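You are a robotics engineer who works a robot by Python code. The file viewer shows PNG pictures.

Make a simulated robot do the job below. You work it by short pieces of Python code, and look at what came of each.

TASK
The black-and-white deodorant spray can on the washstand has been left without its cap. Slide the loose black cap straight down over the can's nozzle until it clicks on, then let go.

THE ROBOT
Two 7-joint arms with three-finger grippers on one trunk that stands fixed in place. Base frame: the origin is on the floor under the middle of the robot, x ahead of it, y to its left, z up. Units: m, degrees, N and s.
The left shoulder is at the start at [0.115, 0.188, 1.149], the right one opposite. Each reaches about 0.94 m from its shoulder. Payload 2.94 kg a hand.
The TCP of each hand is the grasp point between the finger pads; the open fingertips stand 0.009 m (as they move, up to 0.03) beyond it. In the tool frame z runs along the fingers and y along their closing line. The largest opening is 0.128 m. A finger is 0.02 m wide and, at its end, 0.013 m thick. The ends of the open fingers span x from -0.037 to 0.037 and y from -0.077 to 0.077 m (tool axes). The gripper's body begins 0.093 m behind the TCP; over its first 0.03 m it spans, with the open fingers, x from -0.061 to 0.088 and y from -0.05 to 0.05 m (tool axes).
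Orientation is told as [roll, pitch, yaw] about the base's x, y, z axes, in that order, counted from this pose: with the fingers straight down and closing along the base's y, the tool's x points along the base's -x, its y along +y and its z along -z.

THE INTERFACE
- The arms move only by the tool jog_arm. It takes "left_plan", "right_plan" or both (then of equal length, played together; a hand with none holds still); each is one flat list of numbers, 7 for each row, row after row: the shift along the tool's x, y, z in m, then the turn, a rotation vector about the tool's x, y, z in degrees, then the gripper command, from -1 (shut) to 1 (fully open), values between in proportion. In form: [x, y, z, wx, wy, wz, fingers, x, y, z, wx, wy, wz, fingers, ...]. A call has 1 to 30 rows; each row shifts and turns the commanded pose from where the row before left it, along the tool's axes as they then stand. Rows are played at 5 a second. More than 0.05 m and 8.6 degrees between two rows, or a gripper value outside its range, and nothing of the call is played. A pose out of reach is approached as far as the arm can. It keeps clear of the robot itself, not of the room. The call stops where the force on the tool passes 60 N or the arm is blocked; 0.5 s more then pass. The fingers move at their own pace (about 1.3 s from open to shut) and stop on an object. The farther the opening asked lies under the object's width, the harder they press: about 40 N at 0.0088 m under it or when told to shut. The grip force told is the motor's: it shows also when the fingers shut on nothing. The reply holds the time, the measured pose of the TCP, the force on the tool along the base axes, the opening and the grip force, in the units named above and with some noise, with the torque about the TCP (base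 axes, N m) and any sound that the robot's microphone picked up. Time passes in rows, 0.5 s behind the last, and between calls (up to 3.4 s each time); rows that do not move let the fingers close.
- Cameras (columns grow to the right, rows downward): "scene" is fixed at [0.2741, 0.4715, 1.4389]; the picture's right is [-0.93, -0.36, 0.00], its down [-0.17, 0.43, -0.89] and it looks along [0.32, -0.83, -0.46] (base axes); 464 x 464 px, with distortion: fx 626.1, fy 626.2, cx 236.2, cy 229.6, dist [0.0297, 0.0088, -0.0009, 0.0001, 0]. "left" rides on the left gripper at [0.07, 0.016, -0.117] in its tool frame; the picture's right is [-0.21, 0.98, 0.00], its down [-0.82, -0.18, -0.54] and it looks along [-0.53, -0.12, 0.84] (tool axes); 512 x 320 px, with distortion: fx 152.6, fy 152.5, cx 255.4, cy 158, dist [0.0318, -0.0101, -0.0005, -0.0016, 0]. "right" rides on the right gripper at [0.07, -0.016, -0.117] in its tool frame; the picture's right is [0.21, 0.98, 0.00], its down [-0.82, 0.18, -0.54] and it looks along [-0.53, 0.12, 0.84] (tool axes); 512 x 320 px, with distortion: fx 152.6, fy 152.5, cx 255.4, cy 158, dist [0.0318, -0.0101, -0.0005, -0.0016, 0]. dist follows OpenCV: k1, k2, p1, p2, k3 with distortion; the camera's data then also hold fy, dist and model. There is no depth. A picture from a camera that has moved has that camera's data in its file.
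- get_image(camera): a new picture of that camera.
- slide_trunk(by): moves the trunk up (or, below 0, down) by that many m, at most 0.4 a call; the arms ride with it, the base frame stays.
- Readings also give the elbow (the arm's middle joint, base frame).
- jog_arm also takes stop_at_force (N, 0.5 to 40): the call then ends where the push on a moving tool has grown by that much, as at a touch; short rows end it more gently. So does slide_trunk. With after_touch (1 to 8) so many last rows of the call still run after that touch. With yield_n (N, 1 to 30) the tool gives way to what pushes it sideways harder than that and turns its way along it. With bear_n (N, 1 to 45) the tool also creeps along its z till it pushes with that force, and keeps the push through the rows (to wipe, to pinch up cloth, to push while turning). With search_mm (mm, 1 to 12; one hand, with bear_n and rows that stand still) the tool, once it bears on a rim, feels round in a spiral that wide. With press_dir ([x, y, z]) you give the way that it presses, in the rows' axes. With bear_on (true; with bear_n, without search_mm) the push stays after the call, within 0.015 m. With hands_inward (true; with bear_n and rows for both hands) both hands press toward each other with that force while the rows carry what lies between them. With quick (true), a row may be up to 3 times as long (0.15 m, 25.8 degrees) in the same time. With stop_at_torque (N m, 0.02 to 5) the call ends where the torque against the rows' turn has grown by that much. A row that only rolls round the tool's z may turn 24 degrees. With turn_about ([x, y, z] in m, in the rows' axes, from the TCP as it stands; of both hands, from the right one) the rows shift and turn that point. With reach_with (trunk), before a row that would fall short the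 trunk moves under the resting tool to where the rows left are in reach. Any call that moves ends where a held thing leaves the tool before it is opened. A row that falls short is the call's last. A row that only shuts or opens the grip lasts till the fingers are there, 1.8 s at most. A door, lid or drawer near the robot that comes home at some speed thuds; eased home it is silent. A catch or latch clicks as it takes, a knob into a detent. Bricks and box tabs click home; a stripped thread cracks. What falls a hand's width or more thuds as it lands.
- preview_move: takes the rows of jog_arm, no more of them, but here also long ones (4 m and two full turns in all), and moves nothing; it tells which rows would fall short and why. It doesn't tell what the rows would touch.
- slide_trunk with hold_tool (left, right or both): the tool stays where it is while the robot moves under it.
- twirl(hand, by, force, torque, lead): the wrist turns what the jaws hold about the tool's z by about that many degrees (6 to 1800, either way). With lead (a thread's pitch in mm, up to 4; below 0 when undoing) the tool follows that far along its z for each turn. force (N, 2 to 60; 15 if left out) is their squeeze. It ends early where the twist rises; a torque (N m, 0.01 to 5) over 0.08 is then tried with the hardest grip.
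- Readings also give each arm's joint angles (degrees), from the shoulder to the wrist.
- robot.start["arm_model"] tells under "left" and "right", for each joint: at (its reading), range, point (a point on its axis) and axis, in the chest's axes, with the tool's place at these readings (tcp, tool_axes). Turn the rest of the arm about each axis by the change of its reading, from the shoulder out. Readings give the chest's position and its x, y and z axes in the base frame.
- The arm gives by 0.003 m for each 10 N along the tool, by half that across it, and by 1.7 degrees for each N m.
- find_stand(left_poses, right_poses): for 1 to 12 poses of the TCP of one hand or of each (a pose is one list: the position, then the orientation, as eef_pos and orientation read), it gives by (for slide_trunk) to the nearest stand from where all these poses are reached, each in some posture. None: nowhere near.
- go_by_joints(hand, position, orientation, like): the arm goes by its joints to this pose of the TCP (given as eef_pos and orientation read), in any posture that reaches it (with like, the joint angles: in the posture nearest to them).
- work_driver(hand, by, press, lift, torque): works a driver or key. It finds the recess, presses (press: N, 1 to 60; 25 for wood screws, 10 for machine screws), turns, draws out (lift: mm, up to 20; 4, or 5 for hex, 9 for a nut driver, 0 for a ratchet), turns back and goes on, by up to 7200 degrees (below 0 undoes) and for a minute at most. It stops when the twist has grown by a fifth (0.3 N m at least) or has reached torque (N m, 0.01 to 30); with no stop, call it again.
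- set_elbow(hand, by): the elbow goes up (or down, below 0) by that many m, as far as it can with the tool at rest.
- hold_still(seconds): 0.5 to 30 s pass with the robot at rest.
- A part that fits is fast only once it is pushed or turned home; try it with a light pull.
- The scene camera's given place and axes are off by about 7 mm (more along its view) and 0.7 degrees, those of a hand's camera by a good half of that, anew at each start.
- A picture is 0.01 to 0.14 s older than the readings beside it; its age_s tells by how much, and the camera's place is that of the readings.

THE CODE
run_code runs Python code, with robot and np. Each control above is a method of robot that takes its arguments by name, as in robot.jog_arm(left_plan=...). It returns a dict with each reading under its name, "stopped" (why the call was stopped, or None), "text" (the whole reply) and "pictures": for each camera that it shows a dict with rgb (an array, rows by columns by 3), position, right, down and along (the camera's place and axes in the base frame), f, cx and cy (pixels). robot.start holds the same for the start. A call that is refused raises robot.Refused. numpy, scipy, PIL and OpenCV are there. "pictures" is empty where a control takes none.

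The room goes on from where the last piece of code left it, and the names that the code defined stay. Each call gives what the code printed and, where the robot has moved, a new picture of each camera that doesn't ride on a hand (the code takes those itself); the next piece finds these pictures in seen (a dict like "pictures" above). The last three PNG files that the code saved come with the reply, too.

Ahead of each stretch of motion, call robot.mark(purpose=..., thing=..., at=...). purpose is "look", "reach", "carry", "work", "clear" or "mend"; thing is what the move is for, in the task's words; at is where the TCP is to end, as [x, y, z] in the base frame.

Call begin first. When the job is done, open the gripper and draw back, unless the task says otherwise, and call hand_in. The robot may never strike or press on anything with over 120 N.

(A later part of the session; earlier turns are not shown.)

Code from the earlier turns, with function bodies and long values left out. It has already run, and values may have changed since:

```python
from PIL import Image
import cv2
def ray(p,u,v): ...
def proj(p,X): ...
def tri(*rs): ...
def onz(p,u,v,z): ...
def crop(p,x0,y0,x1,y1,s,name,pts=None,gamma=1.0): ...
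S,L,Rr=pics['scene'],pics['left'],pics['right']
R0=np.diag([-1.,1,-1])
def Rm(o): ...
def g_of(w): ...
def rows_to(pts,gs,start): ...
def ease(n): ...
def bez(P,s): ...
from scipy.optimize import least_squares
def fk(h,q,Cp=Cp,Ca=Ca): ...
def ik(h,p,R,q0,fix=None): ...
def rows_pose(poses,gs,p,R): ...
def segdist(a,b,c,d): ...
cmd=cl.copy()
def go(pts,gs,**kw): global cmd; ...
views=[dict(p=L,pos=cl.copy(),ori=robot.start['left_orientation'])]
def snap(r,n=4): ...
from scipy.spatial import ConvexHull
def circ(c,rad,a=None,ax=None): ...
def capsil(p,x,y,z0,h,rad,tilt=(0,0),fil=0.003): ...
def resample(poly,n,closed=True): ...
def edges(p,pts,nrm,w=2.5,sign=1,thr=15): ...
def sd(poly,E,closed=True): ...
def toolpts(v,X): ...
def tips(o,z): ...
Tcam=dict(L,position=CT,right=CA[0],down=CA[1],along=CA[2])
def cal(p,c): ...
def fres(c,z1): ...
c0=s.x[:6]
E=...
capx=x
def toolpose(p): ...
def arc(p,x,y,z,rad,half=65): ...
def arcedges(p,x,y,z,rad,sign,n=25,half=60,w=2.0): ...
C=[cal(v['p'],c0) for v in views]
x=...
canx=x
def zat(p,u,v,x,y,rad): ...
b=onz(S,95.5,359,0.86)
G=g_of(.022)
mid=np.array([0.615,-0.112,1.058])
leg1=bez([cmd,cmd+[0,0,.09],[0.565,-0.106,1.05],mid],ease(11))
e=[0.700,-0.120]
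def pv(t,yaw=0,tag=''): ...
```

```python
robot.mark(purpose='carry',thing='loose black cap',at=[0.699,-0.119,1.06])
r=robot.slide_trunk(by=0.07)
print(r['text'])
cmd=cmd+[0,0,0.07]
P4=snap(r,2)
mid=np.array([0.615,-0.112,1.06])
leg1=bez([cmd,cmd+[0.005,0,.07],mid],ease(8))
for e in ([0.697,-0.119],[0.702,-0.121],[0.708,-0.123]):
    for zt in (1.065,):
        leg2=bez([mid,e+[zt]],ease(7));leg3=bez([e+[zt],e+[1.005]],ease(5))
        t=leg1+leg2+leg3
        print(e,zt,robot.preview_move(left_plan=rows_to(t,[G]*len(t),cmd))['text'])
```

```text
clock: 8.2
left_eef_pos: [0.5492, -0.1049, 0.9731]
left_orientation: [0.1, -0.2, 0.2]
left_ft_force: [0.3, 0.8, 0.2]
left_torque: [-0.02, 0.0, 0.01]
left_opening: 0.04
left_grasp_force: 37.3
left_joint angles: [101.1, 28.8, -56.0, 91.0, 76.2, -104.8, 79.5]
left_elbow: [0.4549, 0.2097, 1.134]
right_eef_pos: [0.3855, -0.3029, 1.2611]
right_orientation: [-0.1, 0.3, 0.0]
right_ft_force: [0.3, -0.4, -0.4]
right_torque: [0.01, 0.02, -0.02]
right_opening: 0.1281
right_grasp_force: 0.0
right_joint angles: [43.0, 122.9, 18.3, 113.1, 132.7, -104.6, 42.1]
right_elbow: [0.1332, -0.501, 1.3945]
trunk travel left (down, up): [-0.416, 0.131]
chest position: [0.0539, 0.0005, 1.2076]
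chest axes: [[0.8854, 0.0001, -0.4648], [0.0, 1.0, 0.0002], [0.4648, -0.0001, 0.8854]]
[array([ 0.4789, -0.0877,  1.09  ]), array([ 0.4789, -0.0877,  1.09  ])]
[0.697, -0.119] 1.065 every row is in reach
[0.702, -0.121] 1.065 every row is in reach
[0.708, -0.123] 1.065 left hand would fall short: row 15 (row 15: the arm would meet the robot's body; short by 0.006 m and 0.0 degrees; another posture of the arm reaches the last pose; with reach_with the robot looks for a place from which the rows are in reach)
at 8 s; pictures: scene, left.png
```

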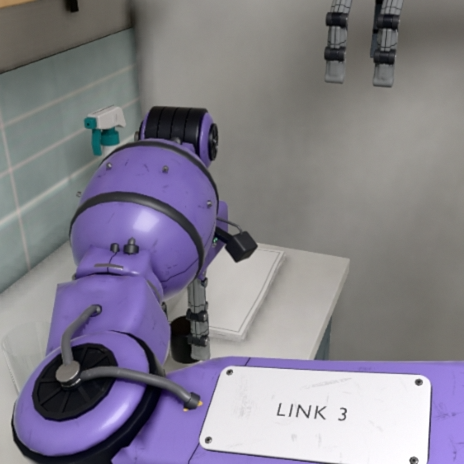

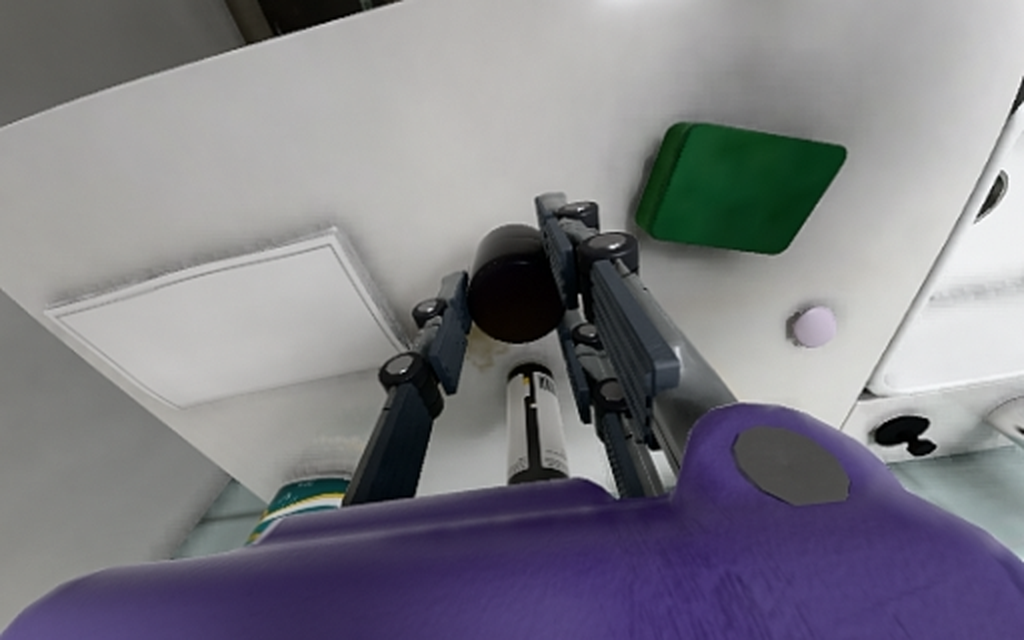

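```python
mid=np.array([0.590,-0.109,1.052])
r=go(bez([cmd,cmd+[0.005,0,.05],mid],ease(7)),G)
P5=snap(r,3)
crop(P5,220,150,305,225,11,'a.png',gamma=.8)
```

```text
clock: 9.9
left_eef_pos: [0.5885, -0.1087, 1.0522]
left_orientation: [0.1, -0.2, 0.2]
left_ft_force: [0.4, 0.4, 0.2]
left_torque: [0.0, 0.01, -0.01]
left_opening: 0.04
left_grasp_force: 36.9
left_joint angles: [114.9, 31.0, -62.5, 80.1, 87.9, -101.7, 73.9]
left_elbow: [0.4674, 0.1976, 1.2243]
right_eef_pos: [0.3833, -0.3042, 1.2618]
right_orientation: [-0.1, 0.1, 0.0]
right_ft_force: [-0.7, -0.1, -0.7]
right_torque: [0.0, -0.05, 0.02]
right_opening: 0.1281
right_grasp_force: 0.1
right_joint angles: [43.0, 122.8, 18.3, 113.3, 132.6, -104.5, 42.2]
right_elbow: [0.1328, -0.4995, 1.3972]
left joints allow a turn about the tool's z of: [240.0, -100.0]
trunk travel left (down, up): [-0.416, 0.131]
chest position: [0.0526, -0.0001, 1.2081]
chest axes: [[0.8866, 0.0, -0.4626], [0.0, 1.0, 0.0], [0.4626, 0.0, 0.8866]]
[array([ 0.5186, -0.0925,  1.1692]), array([ 0.5186, -0.0925,  1.1692]), array([ 0.5186, -0.0925,  1.1692])]
at 10 s; pictures: scene, left.png, a.png
```

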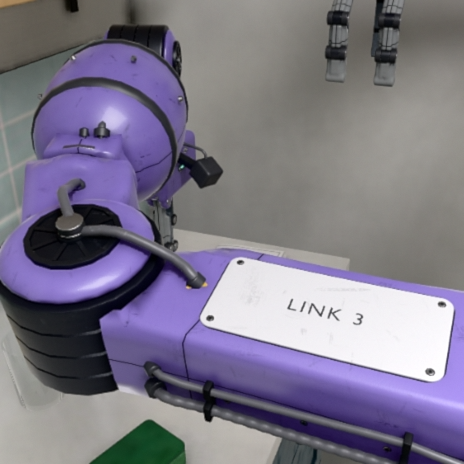

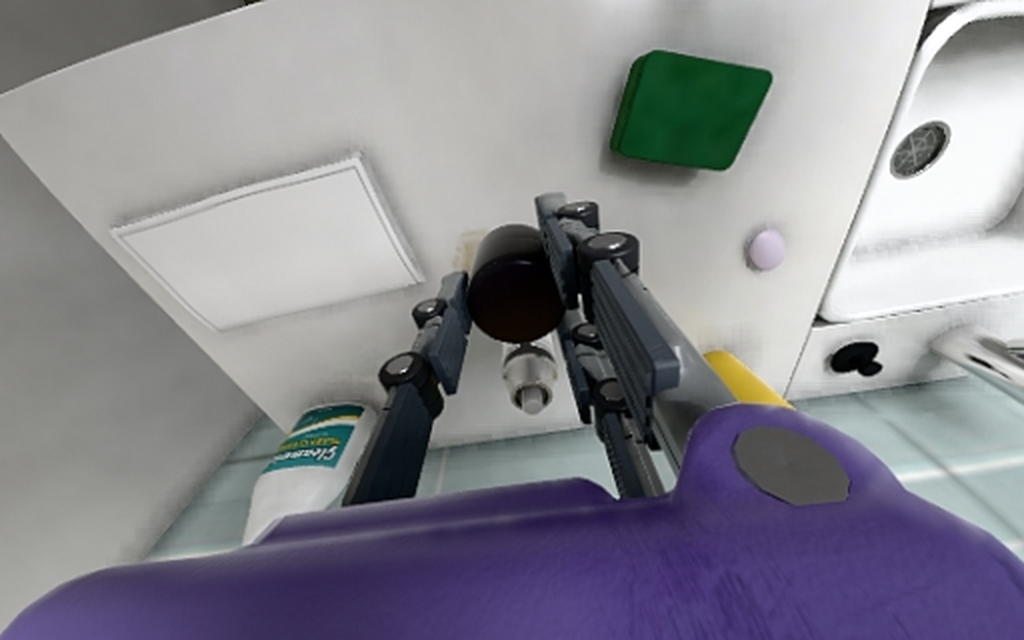

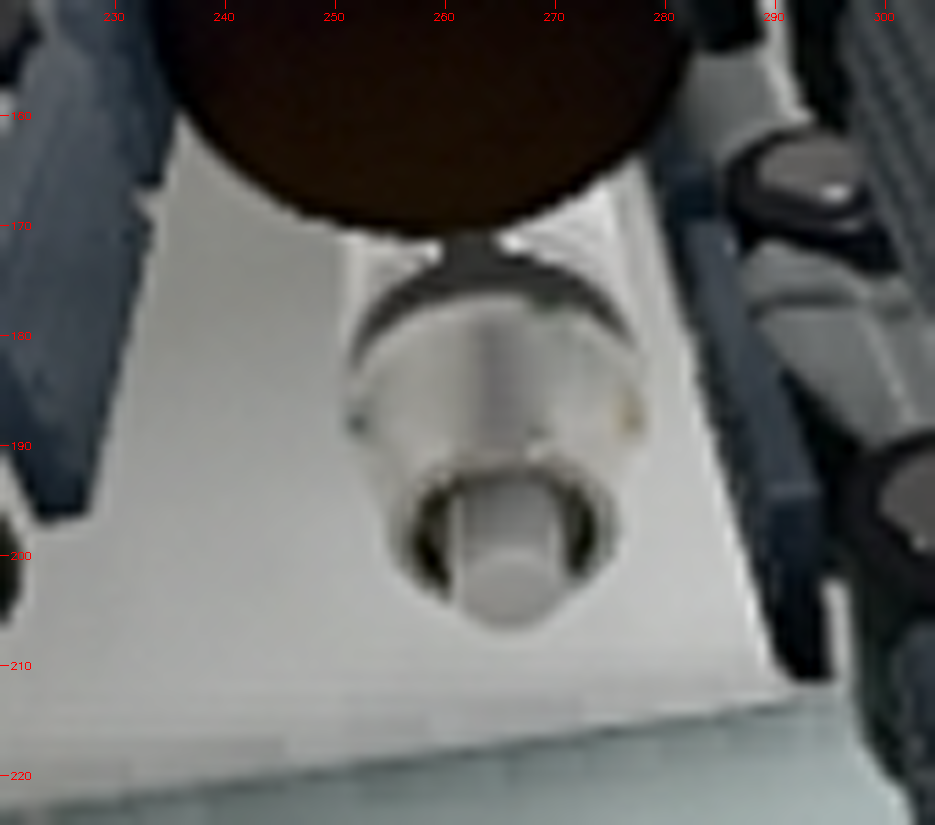

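```python
def ortho(p,X,half,res=0.0005):
    t=np.arange(-half,half+1e-9,res);gx,gy=np.meshgrid(t,t,indexing='ij')
    W=np.stack([X[0]+gx.ravel(),X[1]+gy.ravel(),np.full(gx.size,X[2])],1)
    uv=proj(p,W).reshape(len(t),len(t),2).astype(np.float32)
    return cv2.remap(p['rgb'],uv[...,0],uv[...,1],cv2.INTER_CUBIC).astype(np.float32)
feat={'stain':(243,153,.859,.022),'tw1':(184,109,.868,.014),'tw2':(66,142,.868,.02),'tw3':(112,184,.868,.025),
 'sp1':(385,75,.884,.012),'soap':(384,150,.868,.026),'drain':(460,96,.75,.035),'basin':(412,181,.859,.025),'plug':(428,198,.865,.04),'b2':(466,44,.859,.015),'corner':(3,82,.859,.01)}
def track():
    C=[cal(v['p'],c0) for v in views];obs={};tiles=[]
    for k,(u,v,z,h) in feat.items():
        if k=='corner':continue
        X=onz(C[1],u,v,z);T=ortho(C[1],X,h);obs[k]=dict(X=X,o={});row=[]
        for i,p in enumerate(C):
            I=ortho(p,X,h+.008);row.append(cv2.resize(I,(110,110)))
            m=cv2.matchTemplate(I,T,cv2.TM_CCOEFF_NORMED);a,b=np.unravel_index(m.argmax(),m.shape)
            if m.max()>.85 and 0<a<m.shape[0]-1 and 0<b<m.shape[1]-1:
                da=(m[a-1,b]-m[a+1,b])/2/(m[a-1,b]-2*m[a,b]+m[a+1,b]);db=(m[a,b-1]-m[a,b+1])/2/(m[a,b-1]-2*m[a,b]+m[a,b+1])
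                d=(np.array([a+da,b+db])-16)*.0005
                obs[k]['o'][i]=proj(p,X+[*d,0])[0]
        print(k,list(obs[k]['o']));tiles.append(np.hstack(row))
    Image.fromarray(np.vstack(tiles).clip(0,255).astype(np.uint8)).save('b.png')
    return obs
obs=track()
C=[cal(v['p'],c0) for v in views]
print('noz',tri(ray(C[1],269,234.3),ray(C[5],265.8,203)))
print('rim',tri(ray(C[1],268.6,230.3),ray(C[5],265.5,198.3)))
```

```text
stain [0, 1, 2]
tw1 [0, 1, 2, 3, 4, 5]
tw2 [0, 1, 4, 5]
tw3 [0, 1, 3, 4, 5]
sp1 [0, 1, 4, 5]
soap [1, 5]
drain [1, 5]
basin [0, 1, 2, 3, 4, 5]
plug [1, 4, 5]
b2 [0, 1]
noz (array([ 0.7160866 , -0.11690751,  0.99601356]), [np.float64(0.00013568770155423908), np.float64(0.00013568770155415025)])
rim (array([ 0.70563479, -0.11568523,  0.99566365]), [np.float64(3.6837767227861443e-07), np.float64(3.6837767230277107e-07)])
at 10 s; pictures: b.png
```

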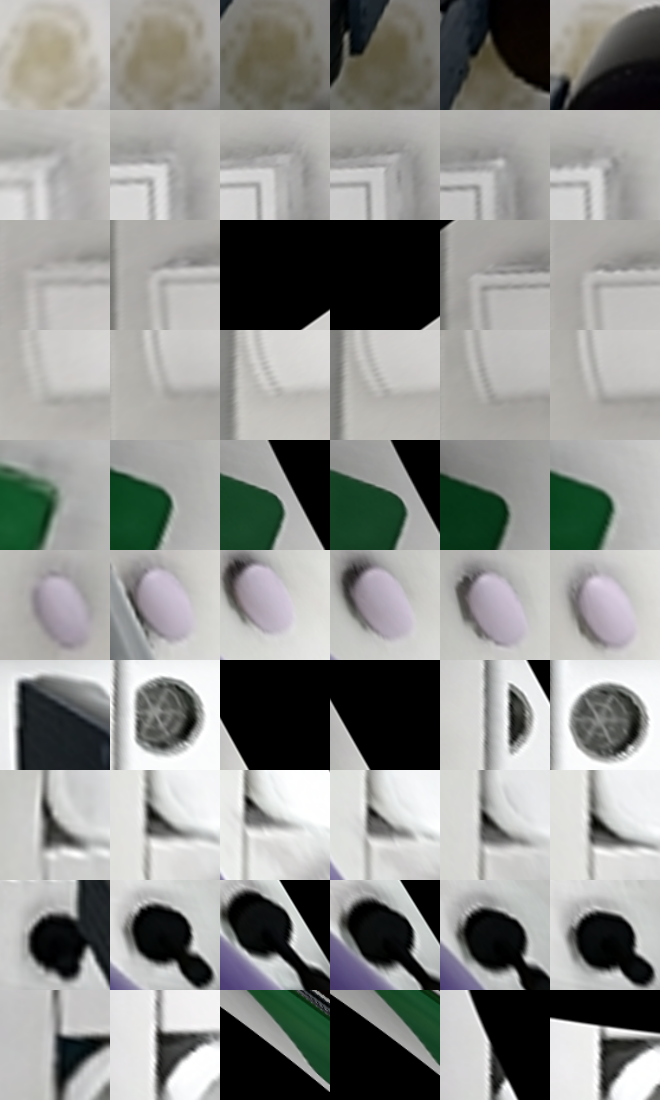

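```python
from scipy.ndimage import label
# soap centroid by colour
so={}
for i,p in enumerate(C):
    u,v=proj(p,obs['soap']['X'])[0];a=p['rgb'].astype(float)
    m=((a[...,0]+a[...,2])/2-a[...,1])/(a.mean(2)+1)
    m=cv2.GaussianBlur(m,(0,0),.7)
    lab,_=label(m>m[int(v)-1:int(v)+2,int(u)-1:int(u)+2].mean()*.5);yy,xx=np.nonzero(lab==lab[int(v),int(u)]);so[i]=np.array([xx.mean(),yy.mean()])
obs['soap']['o']=so
use=['stain','tw1','tw2','sp1','soap','basin']
x=canx
EB={i:arcedges(C[i],*canx,-1) for i in range(5)}
ET={1:arcedges(C[1],0.6954,-0.1154,0.9755,.0218,1,half=55),5:arcedges(C[5],0.6954,-0.1154,zat(C[5],264,176,.6954,-.1154,.0218),.0218,1,half=55)}
# cap in hand (tool frame)
def heldsil(c,h,H,rad):
    p=cal(Tcam,c);F=np.diag([-1.,1,-1])
    q=dict(p,**{k:F@p[k] for k in ['position','right','down','along']})
    return capsil(q,h[0],h[1],h[2],H,rad,tilt=h[3:5])
h0=np.array([-0.0015,0.0045,-0.046,0,0])
def heldedges(p,h):
    pts,nr=resample(heldsil(c0,h,.0443,.0218),90)
    ok=((pts[:,0]<267)&(pts[:,1]<137))|((pts[:,1]>162)&(pts[:,0]<276))
    return edges(p,pts[ok],nr[ok],thr=10)
EH=np.vstack([heldedges(P4,h0),heldedges(P5,h0)])
def BA(extra=None):
    n=len(views)
    def un(x):
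        return x[:6],x[6:11],x[11:17],x[17:22],x[22],x[23:23+6*n].reshape(n,6),x[23+6*n:].reshape(-1,3)
    def f(x):
        c,cp,cn,h,z1,dv,F=un(x)
        Cs=[cal(v['p'],c+d) for v,d in zip(views,dv)]
        r=[c[:3]/.003,c[3:]/.005,dv[:,:3].ravel()/.0006,dv[:,3:].ravel()/.002,fres(c,z1)/1.0]
        r+=[sd(capsil(Cs[i],*cp),E[i])/1.2 for i in range(3)]
        r+=[sd(arc(Cs[i],cn[0],cn[1],cn[2],cn[3],90),e,False)/.8 for i,e in EB.items()]
        r+=[sd(arc(Cs[i],cn[0],cn[1],cn[4],cn[5],90),e,False)/.8 for i,e in ET.items()]
        r+=[[(cn[2]-cp[2]-.001)/.001,(cn[3]-cp[4])/.0005,(cn[5]-cp[4])/.0005,(cn[4]-cn[2]-.1135)/.003]]
        r+=[sd(heldsil(c,h,cp[3],cp[4]),EH)/1.2,h[3:5]/.02,[(h[2]-(cp[2]-.9036))/.001]]
        for k,X in zip(use,F):
            r+=[(proj(Cs[i],X)[0]-uv)/.6 for i,uv in obs[k]['o'].items()]
        r+=[[(F[0][2]-cp[2])/.0007]]
        return np.concatenate(r)
    x0=np.r_[c0,capx,.701,-.116,.859,.0218,.973,.0218,h0,.026,np.zeros(6*n),np.concatenate([obs[k]['X'] for k in use])]
    s=least_squares(lambda y:f(x0+(y-1)*1e-3),np.ones(len(x0)),loss='soft_l1',f_scale=1.5,diff_step=1e-3,max_nfev=30)
    x=x0+(s.x-1)*1e-3;sg=np.sqrt(np.diag(np.linalg.pinv(s.jac.T@s.jac)))
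    for nm,a,b in zip(['c','cap','can','held'],un(x),un(sg)):print(nm,a.round(4),b.round(1))
    print((un(x)[5]*1e3).round(1),s.cost)
    return un(x)
sol=BA()
```

```text
c [-0.0029 -0.0013  0.0054  0.0008 -0.0055 -0.0001] [0.6 0.6 0.7 3.3 3.3 3. ]
cap [ 0.5489 -0.1     0.8572  0.0441  0.0221] [0.8 0.5 1.7 1.2 0.2]
can [ 0.6999 -0.1154  0.8604  0.0224  0.9742  0.0221] [1.4 0.8 1.5 0.5 1.4 0.5]
held [-0.0011  0.0039 -0.0459  0.0026  0.0165] [ 0.8  0.5  1.9 14.7 20.3]
[[-0.1  0.   0.   0.2 -1.5  0.2]
 [-0.4 -0.1 -1.   3.6  0.   0.1]
 [ 0.   0.3 -0.9 -0.1 -2.2 -0.8]
 [-0.2 -0.2  0.5 -0.6  1.3 -0. ]
 [ 0.6 -0.1  0.4 -1.5  1.4  0.4]
 [ 0.1  0.1  0.4 -0.6 -0.  -0.1]] 35.93029714408096
at 10 s; pictures: none, as the robot has not moved
```

```python
tgt=np.array([0.701,-0.1194,1.063])
robot.mark(purpose='carry',thing='loose black cap',at=tgt.tolist())
pts=bez([cmd,[0.63,-0.113,1.066],tgt],ease(8))
t=pts+bez([tgt,tgt-[0,0,.055]],ease(5))
pr=robot.preview_move(left_plan=rows_to(t,[G]*len(t),cmd))['text'];print(pr)
if pr.startswith('every'):
    r=go(pts+[tgt],G)
    P6=snap(r,3)
    crop(P6,220,75,305,150,11,'a.png',gamma=.7)
    R6=robot.get_image(camera='right')['pictures']['right']
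    crop(R6,250,150,330,230,11,'b.png',gamma=.8)
```

```text
left hand would fall short: row 8 (row 8: the arm would meet the robot's body; short by 0.007 m and 0.0 degrees; another posture of the arm reaches the last pose; with reach_with the robot looks for a place from which the rows are in reach)
at 10 s; pictures: scene
```

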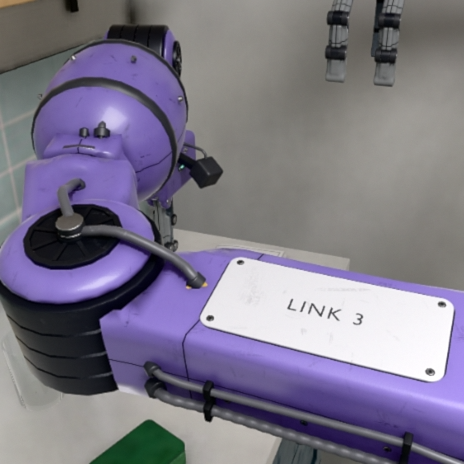

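```python
def pv(t,yaw=0,tag=''):
    ps=[(x,Rm([0,0,yaw*min(1,(i+1)/min(6,len(t)))])) for i,x in enumerate(t)]
    print(tag,yaw,robot.preview_move(left_plan=rows_pose(ps,[G]*len(t),cmd,R0))['text'][:200])
for x_ in (0.695,0.701,0.71,0.72):
    for z_ in (1.02,1.06,1.08):
        e=np.array([x_,-0.1194,z_])
        pv(bez([cmd,e],ease(8))+[e,e],0,(x_,z_))
```

```text
(0.695, 1.02) 0 every row is in reach
(0.695, 1.06) 0 every row is in reach
(0.695, 1.08) 0 left hand would fall short: row 7 (row 7: the arm would meet the robot's body; short by 0.013 m and 0.0 degrees; another posture of the arm reaches the last pose; with reach_with the robot looks for a
(0.701, 1.02) 0 every row is in reach
(0.701, 1.06) 0 left hand would fall short: row 8 (row 8: the arm would meet the robot's body; short by 0.005 m and 0.0 degrees; another posture of the arm reaches the last pose; with reach_with the robot looks for a
(0.701, 1.08) 0 left hand would fall short: row 6 (row 6: the arm would meet the robot's body; short by 0.009 m and 0.0 degrees; another posture of the arm reaches the last pose; with reach_with the robot looks for a
(0.71, 1.02) 0 every row is in reach
(0.71, 1.06) 0 left hand would fall short: row 7 (row 7: the arm would meet the robot's body; short by 0.007 m and 0.0 degrees; another posture of the arm reaches the last pose; with reach_with the robot looks for a
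(0.71, 1.08) 0 left hand would fall short: row 6 (row 6: the arm would meet the robot's body; short by 0.009 m and 0.0 degrees; another posture of the arm reaches the last pose; with reach_with the robot looks for a
(0.72, 1.02) 0 every row is in reach
(0.72, 1.06) 0 left hand would fall short: row 6 (row 6: the arm would meet the robot's body; short by 0.009 m and 0.0 degrees; another posture of the arm reaches the last pose; with reach_with the robot looks for a
(0.72, 1.08) 0 left hand would fall short: row 6 (row 6: the arm would meet the robot's body; short by 0.021 m and 0.0 degrees; no clear posture reaches the last pose from here; it does with the tool turned by [0.0,
at 10 s; pictures: scene
```

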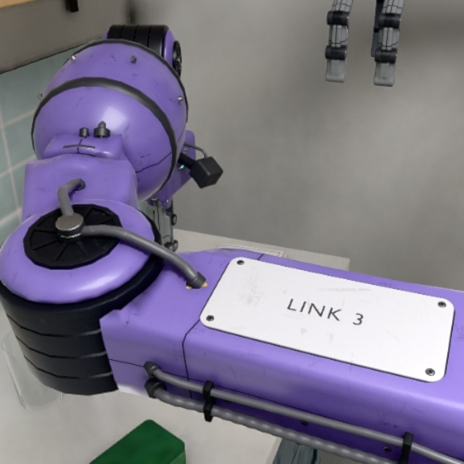

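```python
r=robot.slide_trunk(by=0.025);print(r['left_eef_pos'],r['chest position'],r['stopped'])
cmd=cmd+[0,0,0.025]
tgt=np.array([0.701,-0.1194,1.062])
pts=bez([cmd,[0.66,-0.1155,1.072],tgt],ease(8))
t=pts+bez([tgt,tgt-[0,0,.055]],ease(5))
pr=robot.preview_move(left_plan=rows_to(t,[G]*len(t),cmd))['text'];print(pr)
if pr.startswith('every'):
    r=go(pts+[tgt],G)
    P6=snap(r,3)
    crop(P6,220,75,305,150,11,'a.png',gamma=.7)
    R6=robot.get_image(camera='right')['pictures']['right']
    crop(R6,250,150,330,230,11,'b.png',gamma=.8)
```

```text
[0.5895, -0.109, 1.0771] [0.047, -0.0009, 1.2338] None
every row is in reach
clock: 13.2
left_eef_pos: [0.6996, -0.1192, 1.0614]
left_orientation: [0.0, -0.1, 0.1]
left_ft_force: [0.0, -0.5, -0.9]
left_torque: [-0.01, 0.0, 0.0]
left_opening: 0.04
left_grasp_force: 37.5
left_joint angles: [116.5, 15.2, -57.8, 38.2, 76.4, -100.0, 46.4]
left_elbow: [0.4489, 0.0988, 1.2474]
right_eef_pos: [0.383, -0.3013, 1.2869]
right_orientation: [0.0, -0.1, 0.0]
right_ft_force: [-0.3, -0.2, -0.3]
right_torque: [0.01, 0.02, -0.02]
right_opening: 0.1281
right_grasp_force: 0.1
right_joint angles: [39.9, 125.2, 16.7, 112.6, 133.5, -101.8, 39.7]
right_elbow: [0.1175, -0.4927, 1.4329]
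left joints allow a turn about the tool's z of: [210.0, -130.0]
trunk travel left (down, up): [-0.441, 0.106]
chest position: [0.0465, -0.0003, 1.2324]
chest axes: [[0.9037, 0.0, -0.4282], [0.0, 1.0, 0.0], [0.4282, 0.0, 0.9037]]
[array([ 0.6293, -0.1038,  1.1787]), array([ 0.6293, -0.1038,  1.1787]), array([ 0.6293, -0.1038,  1.1787])]
at 13 s; pictures: scene, left.png, a.png, b.png
```

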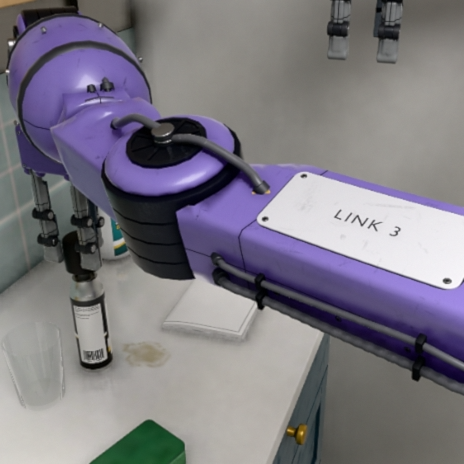

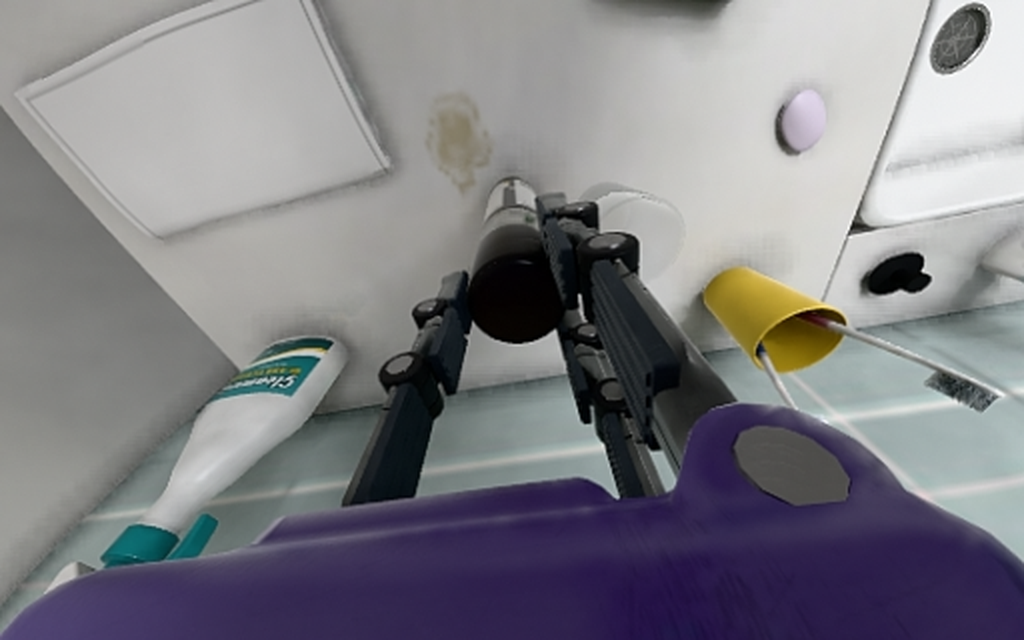

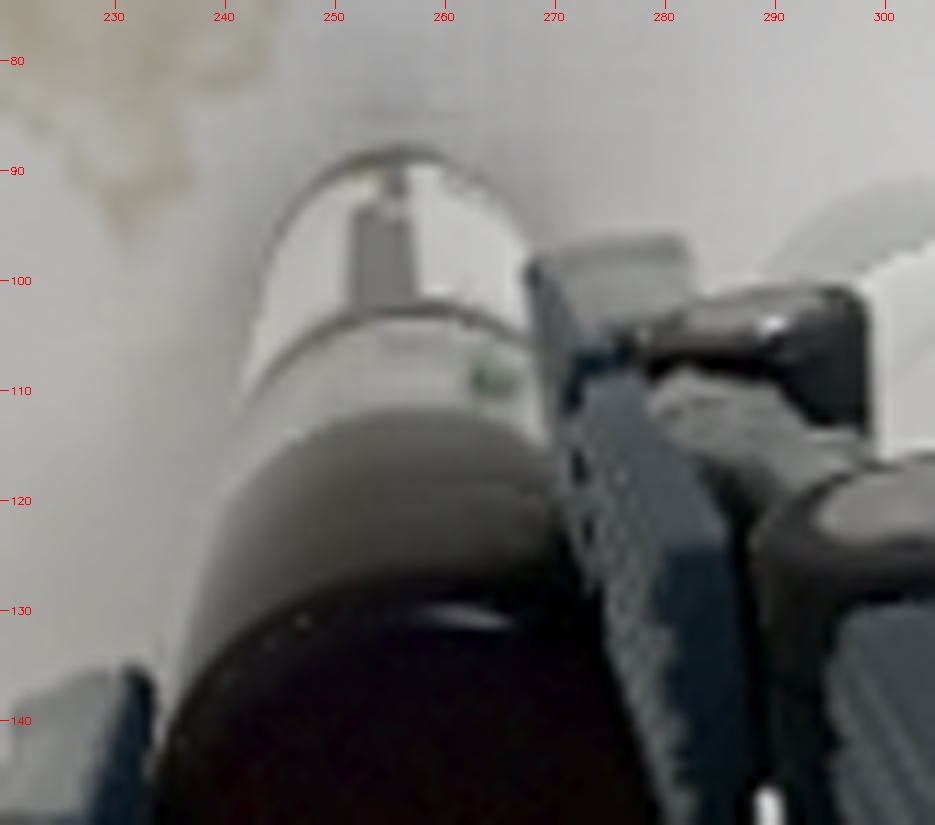

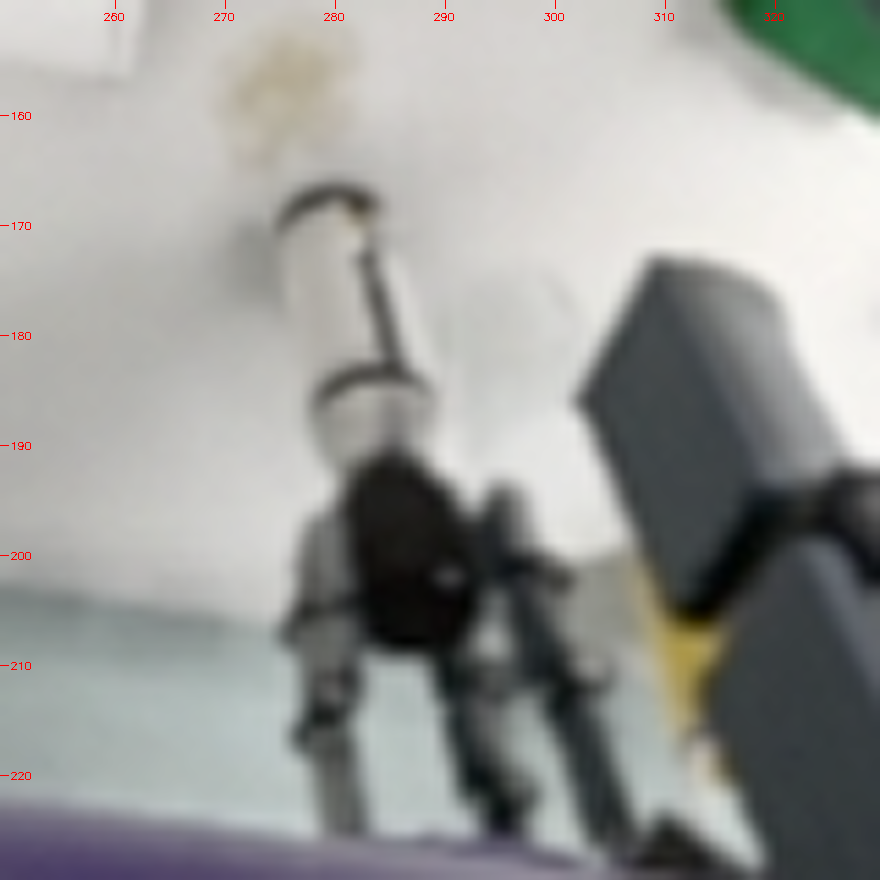

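```python
c1,cp,cn,h=sol[:4]
Q=cal(P6,c1)
ET[6]=arcedges(Q,cn[0],cn[1],cn[4],cn[5],1,half=55,w=1.8);ET[6]=ET[6][ET[6][:,0]<265.5]
EB[6]=arcedges(Q,cn[0],cn[1],cn[2],cn[3],-1,half=50,w=1.8);EB[6]=EB[6][EB[6][:,0]<265.5]
sol2=BA()
c1,cp,cn,h=sol2[:4];dv=sol2[5][6]
Q=cal(P6,c1+dv)
tp,Rt=toolpose(cal(P6,dv))
F=np.diag([-1.,1,-1])
capb=tp+Rt@F@h[:3];print('cap bottom',capb,'can',cn[:2],'diff',cn[:2]-capb[:2], 'gap to band',capb[2]-cn[4])
crop(P6,220,75,305,150,11,'a.png',gamma=.7,pts=np.vstack([ET[6],EB[6],EH]))
def sceneavg(n=3):
    ps=[robot.get_image(camera='scene')['pictures']['scene'] for i in range(n)]
    return dict(ps[0],rgb=np.mean([x['rgb'] for x in ps],0).round().astype(np.uint8))
S6=sceneavg()
# shift the scene camera so that the model can lies on the seen can
def cylsil(p,x,y,z0,z1,rad): 
    uv=proj(p,np.vstack([circ([x,y,z0],rad),circ([x,y,z1],rad)]));return uv[ConvexHull(uv).vertices]
off=np.array([95.7,359.3])-proj(S6,[[cn[0],cn[1],cn[2]]])[0];print(off)
pp=np.vstack([resample(cylsil(S6,cn[0],cn[1],cn[2],cn[4],cn[5]),80)[0],resample(capsil(S6,*capb,cp[3],cp[4]),50)[0]])+off
crop(S6,35,215,135,375,6,'b.png',gamma=.7,pts=pp)
crop(S6,45,225,125,325,10,'c.png',gamma=.7,pts=pp)
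```

```text
c [-0.0026 -0.0012  0.0056  0.0031 -0.0055 -0.0013] [0.6 0.6 0.7 3.2 3.  2.7]
cap [ 0.549  -0.1     0.8572  0.044   0.0221] [0.8 0.5 1.7 1.2 0.2]
can [ 0.7003 -0.1157  0.8609  0.0229  0.9737  0.0218] [1.  0.6 1.3 0.5 1.2 0.5]
held [-0.001   0.004  -0.0458  0.0031  0.0166] [ 0.7  0.5  1.9 14.8 20.4]
[[-0.   0.   0.  -0.2 -1.4  0.2]
 [-0.3 -0.1 -1.1  3.1  0.1  0. ]
 [-0.   0.3 -0.9  0.  -2.1 -0.9]
 [-0.3 -0.2  0.5 -0.5  1.4 -0.1]
 [ 0.6 -0.1  0.4 -1.7  1.4  0.3]
 [ 0.1  0.   0.2 -0.6  0.1  0. ]
 [ 0.   0.1  0.1  0.9 -0.5 -0.2]] 38.75716917438594
cap bottom [ 0.69853919 -0.11566236  1.01590092] can [ 0.70031431 -0.11565345] diff [1.77512003e-03 8.90113837e-06] gap to band 0.042184624286712546
[-7.09027041 -3.07812197]
at 13 s; pictures: a.png, b.png, c.png
```

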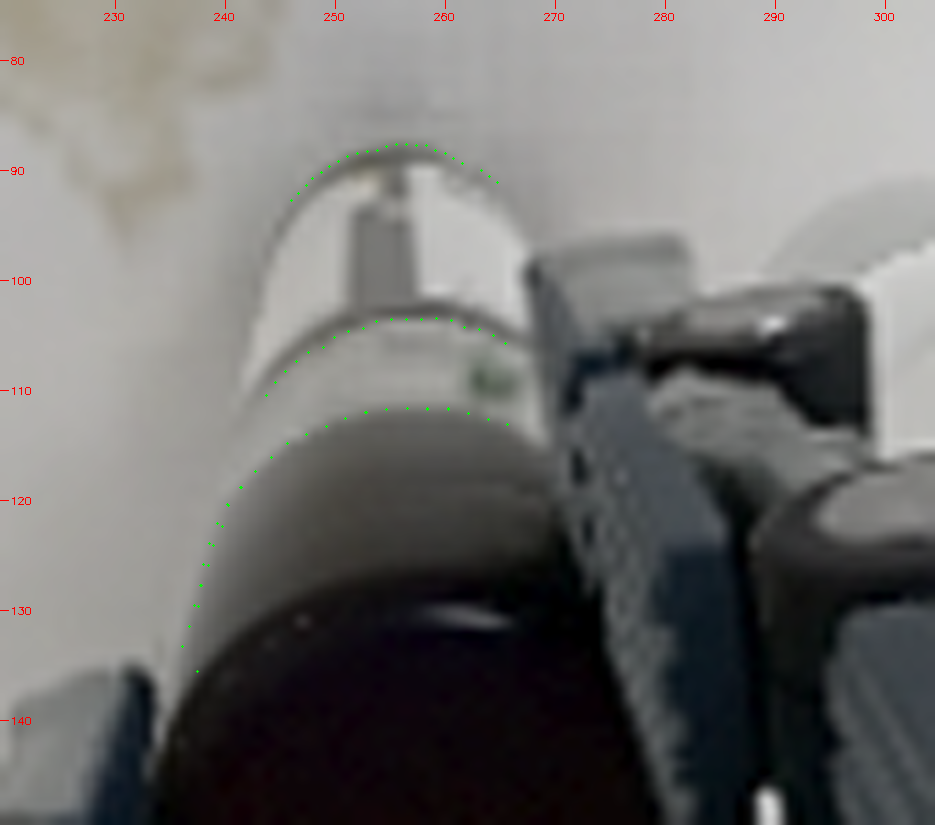

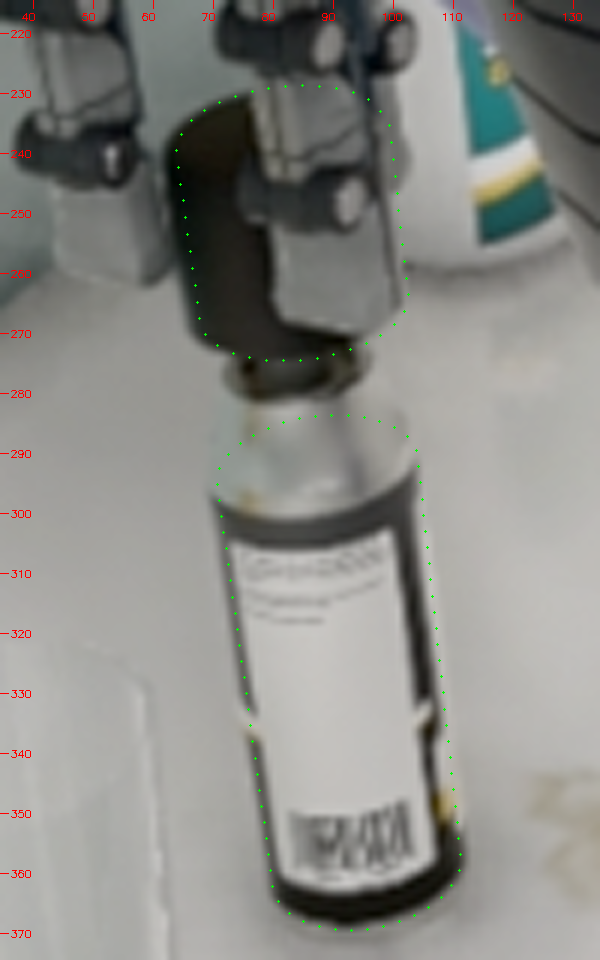

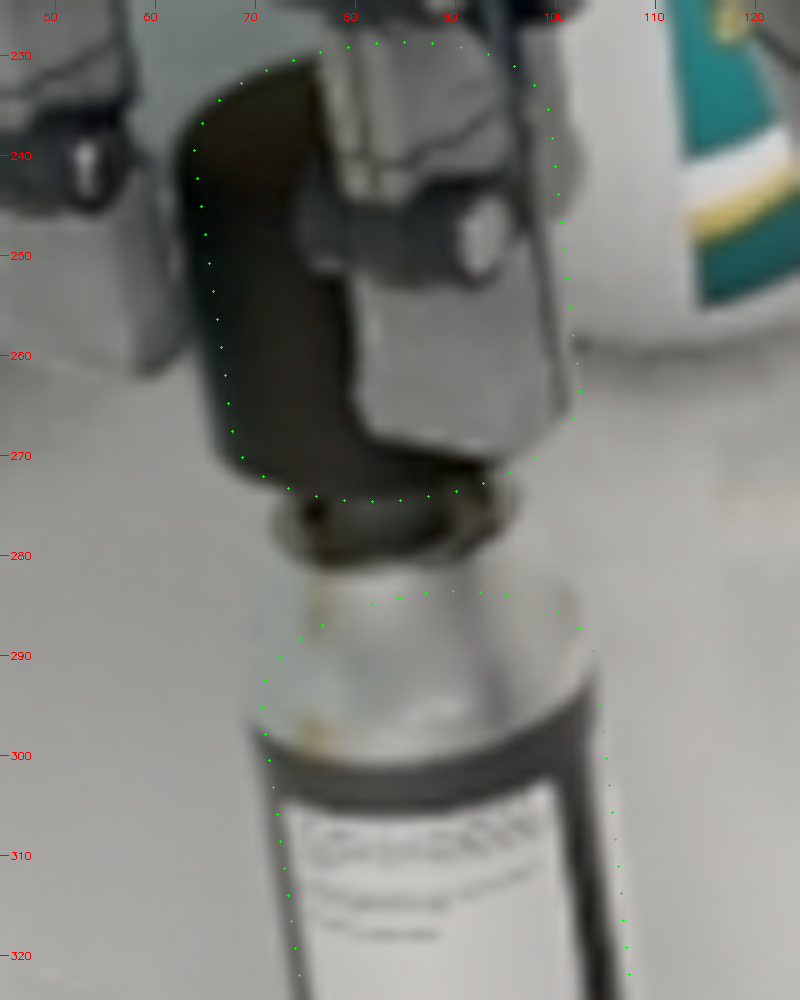

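```python
robot.mark(purpose='work',thing='loose black cap',at=[0.7018,-0.1194,1.017])
tgt=np.array([0.7020,-0.1194,1.035])
r=go(bez([cmd,[tgt[0],tgt[1],1.055],tgt],ease(7))+[tgt],G,stop_at_force=4)
P7=snap(r,2);S7=sceneavg()
def offset(P):
    Q=cal(P,c1);tp,Rt=toolpose(P);capb=tp+Rt@F@h[:3]
    print('cap bottom',capb.round(4),'diff',(cn[:2]-capb[:2]).round(4),'gap',round(capb[2]-cn[4],4))
    return capb
capb=offset(P7)
Q=cal(P7,c1)
crop(P7,220,75,305,150,11,'a.png',gamma=.7,pts=np.vstack([arc(Q,cn[0],cn[1],cn[4],cn[5])[::3],arc(Q,cn[0],cn[1],cn[2],cn[3])[::3]]))
pp=np.vstack([resample(cylsil(S6,cn[0],cn[1],cn[2],cn[4],cn[5]),80)[0],resample(capsil(S6,*capb,cp[3],cp[4]),50)[0]])+off
crop(S7,45,235,125,335,10,'c.png',gamma=.7,pts=pp)
```

```text
clock: 15.1
left_eef_pos: [0.7013, -0.1197, 1.0341]
left_orientation: [0.0, -0.1, 0.2]
left_ft_force: [-0.1, -0.7, -0.5]
left_torque: [0.01, -0.01, -0.04]
left_opening: 0.04
left_grasp_force: 37.2
left_joint angles: [114.3, 14.8, -58.0, 38.6, 75.2, -98.2, 46.5]
left_elbow: [0.4488, 0.1019, 1.234]
right_eef_pos: [0.3831, -0.3012, 1.287]
right_orientation: [0.0, -0.1, 0.0]
right_ft_force: [-0.1, -0.1, 0.3]
right_torque: [-0.01, -0.02, 0.04]
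right_opening: 0.1281
right_grasp_force: 0.1
right_joint angles: [39.9, 125.3, 16.7, 112.6, 133.6, -101.8, 39.7]
right_elbow: [0.1175, -0.4927, 1.4329]
left joints allow a turn about the tool's z of: [220.0, -130.0]
trunk travel left (down, up): [-0.441, 0.106]
chest position: [0.0466, -0.0002, 1.2324]
chest axes: [[0.9037, 0.0, -0.4282], [0.0, 1.0, 0.0], [0.4282, 0.0, 0.9037]]
[array([ 0.6302, -0.1039,  1.1518]), array([ 0.6302, -0.1039,  1.1518])]
cap bottom [ 0.6992 -0.1162  0.989 ] diff [0.0011 0.0005] gap 0.0153
at 15 s; pictures: scene, left.png, a.png, c.png
```

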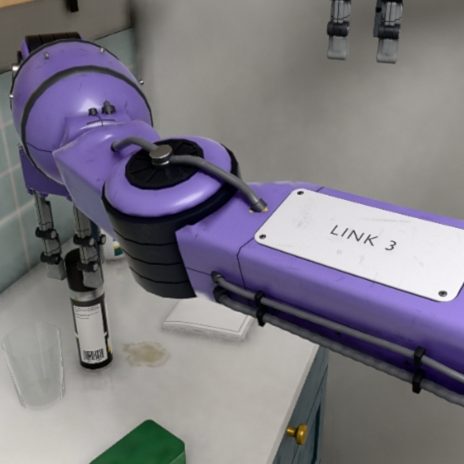

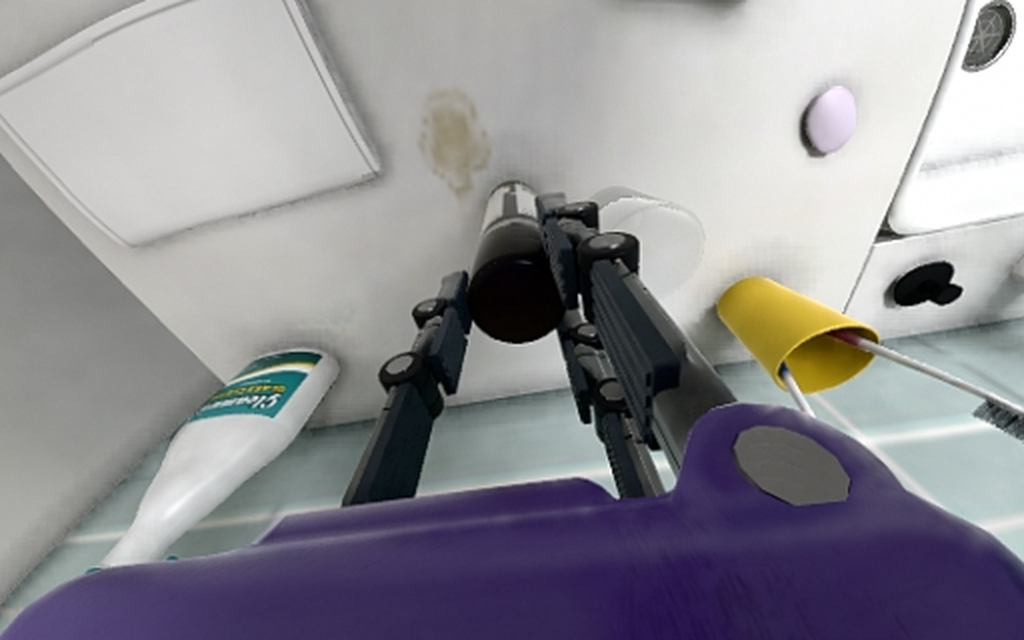

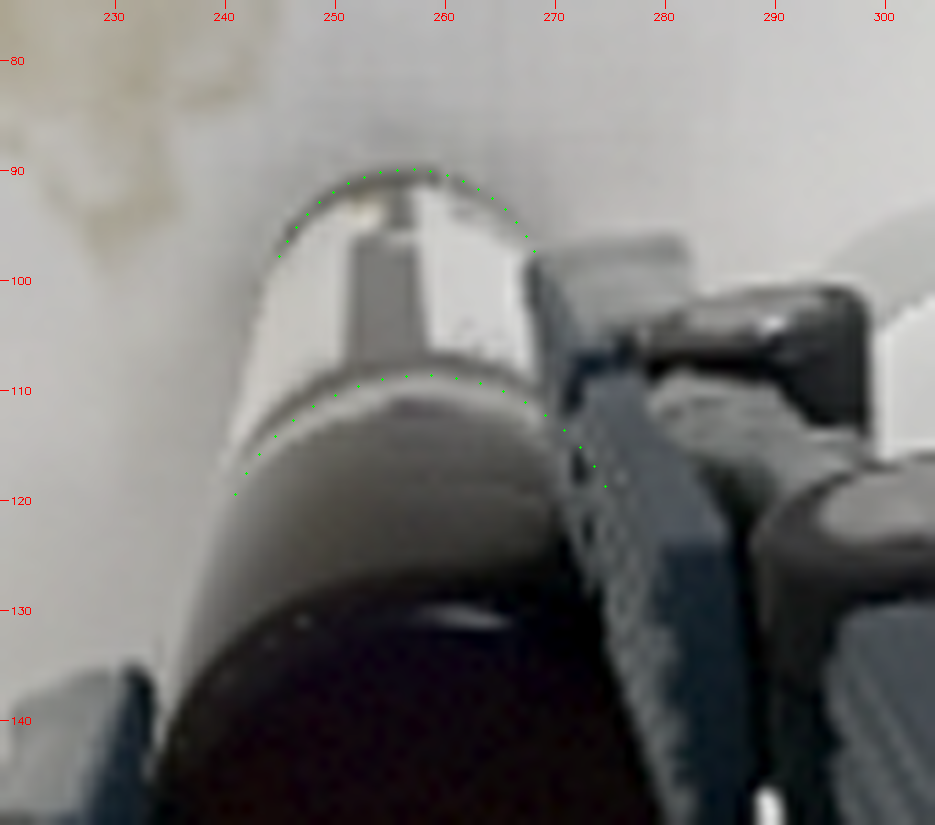

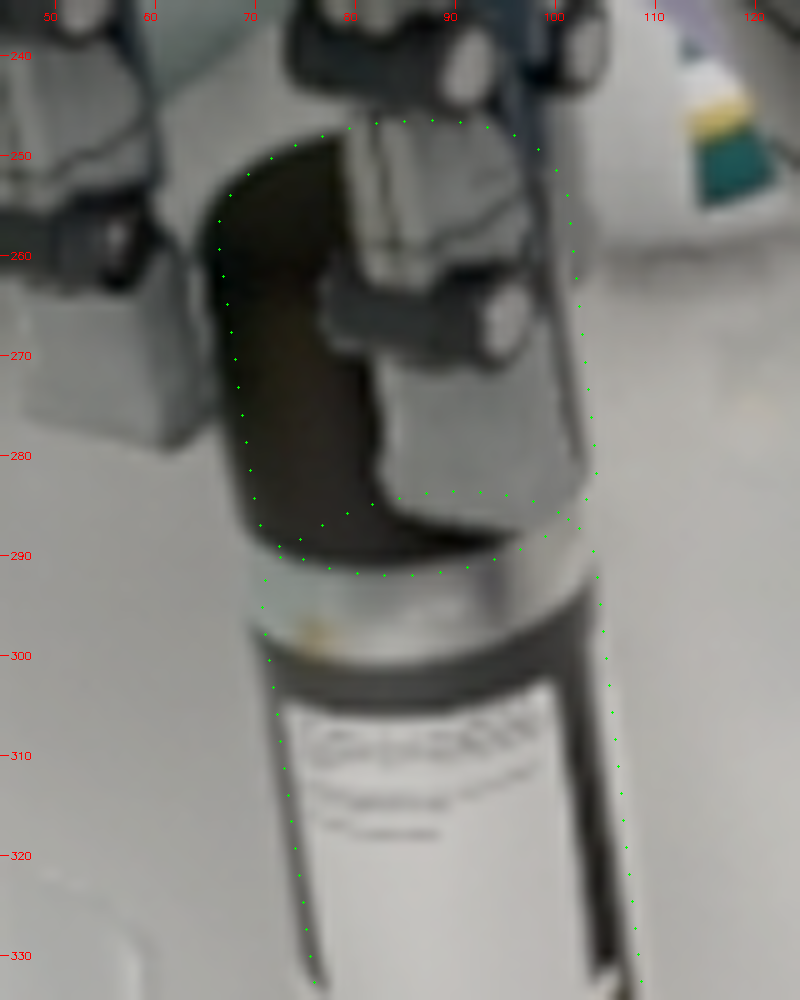

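```python
tgt=np.array([0.7023,-0.1192,1.011])
r=go(bez([cmd,tgt],np.arange(1,15)/14),G,stop_at_force=22)
P8=snap(r,2);S8=sceneavg()
capb=offset(P8)
crop(P8,220,75,305,150,11,'a.png',gamma=.7)
crop(S8,35,235,135,375,7,'c.png',gamma=.7)
```

```text
clock: 18.4
left_eef_pos: [0.7012, -0.1195, 1.0272]
left_orientation: [0.4, -0.4, 0.1]
left_ft_force: [-0.4, -0.3, 2.2]
left_torque: [-0.03, -0.03, -0.01]
left_opening: 0.04
left_grasp_force: 37.1
left_joint angles: [113.5, 14.5, -58.0, 38.7, 74.2, -97.6, 46.6]
left_elbow: [0.4499, 0.0993, 1.2268]
right_eef_pos: [0.3829, -0.3014, 1.2874]
right_orientation: [0.0, -0.1, 0.0]
right_ft_force: [-0.5, 0.5, 0.0]
right_torque: [0.0, -0.03, -0.03]
right_opening: 0.1281
right_grasp_force: 0.0
right_joint angles: [39.8, 125.3, 16.7, 112.4, 133.5, -101.8, 39.5]
right_elbow: [0.1175, -0.4927, 1.4329]
left joints allow a turn about the tool's z of: [220.0, -130.0]
trunk travel left (down, up): [-0.44, 0.107]
chest position: [0.0461, -0.0009, 1.2326]
chest axes: [[0.9038, -0.0001, -0.4279], [0.0, 1.0, -0.0002], [0.4279, 0.0001, 0.9038]]
heard: snap
stopped in row 14 (left hand): the force on the tool changed by as much as was asked; the commanded pose now lies on the row's line, as far along as the tool got
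[array([ 0.6295, -0.1049,  1.1429]), array([ 0.6295, -0.1049,  1.1429])]
cap bottom [ 0.6993 -0.1164  0.9804] diff [0.001  0.0008] gap 0.0067
at 18 s; pictures: scene, left.png, a.png, c.png
```

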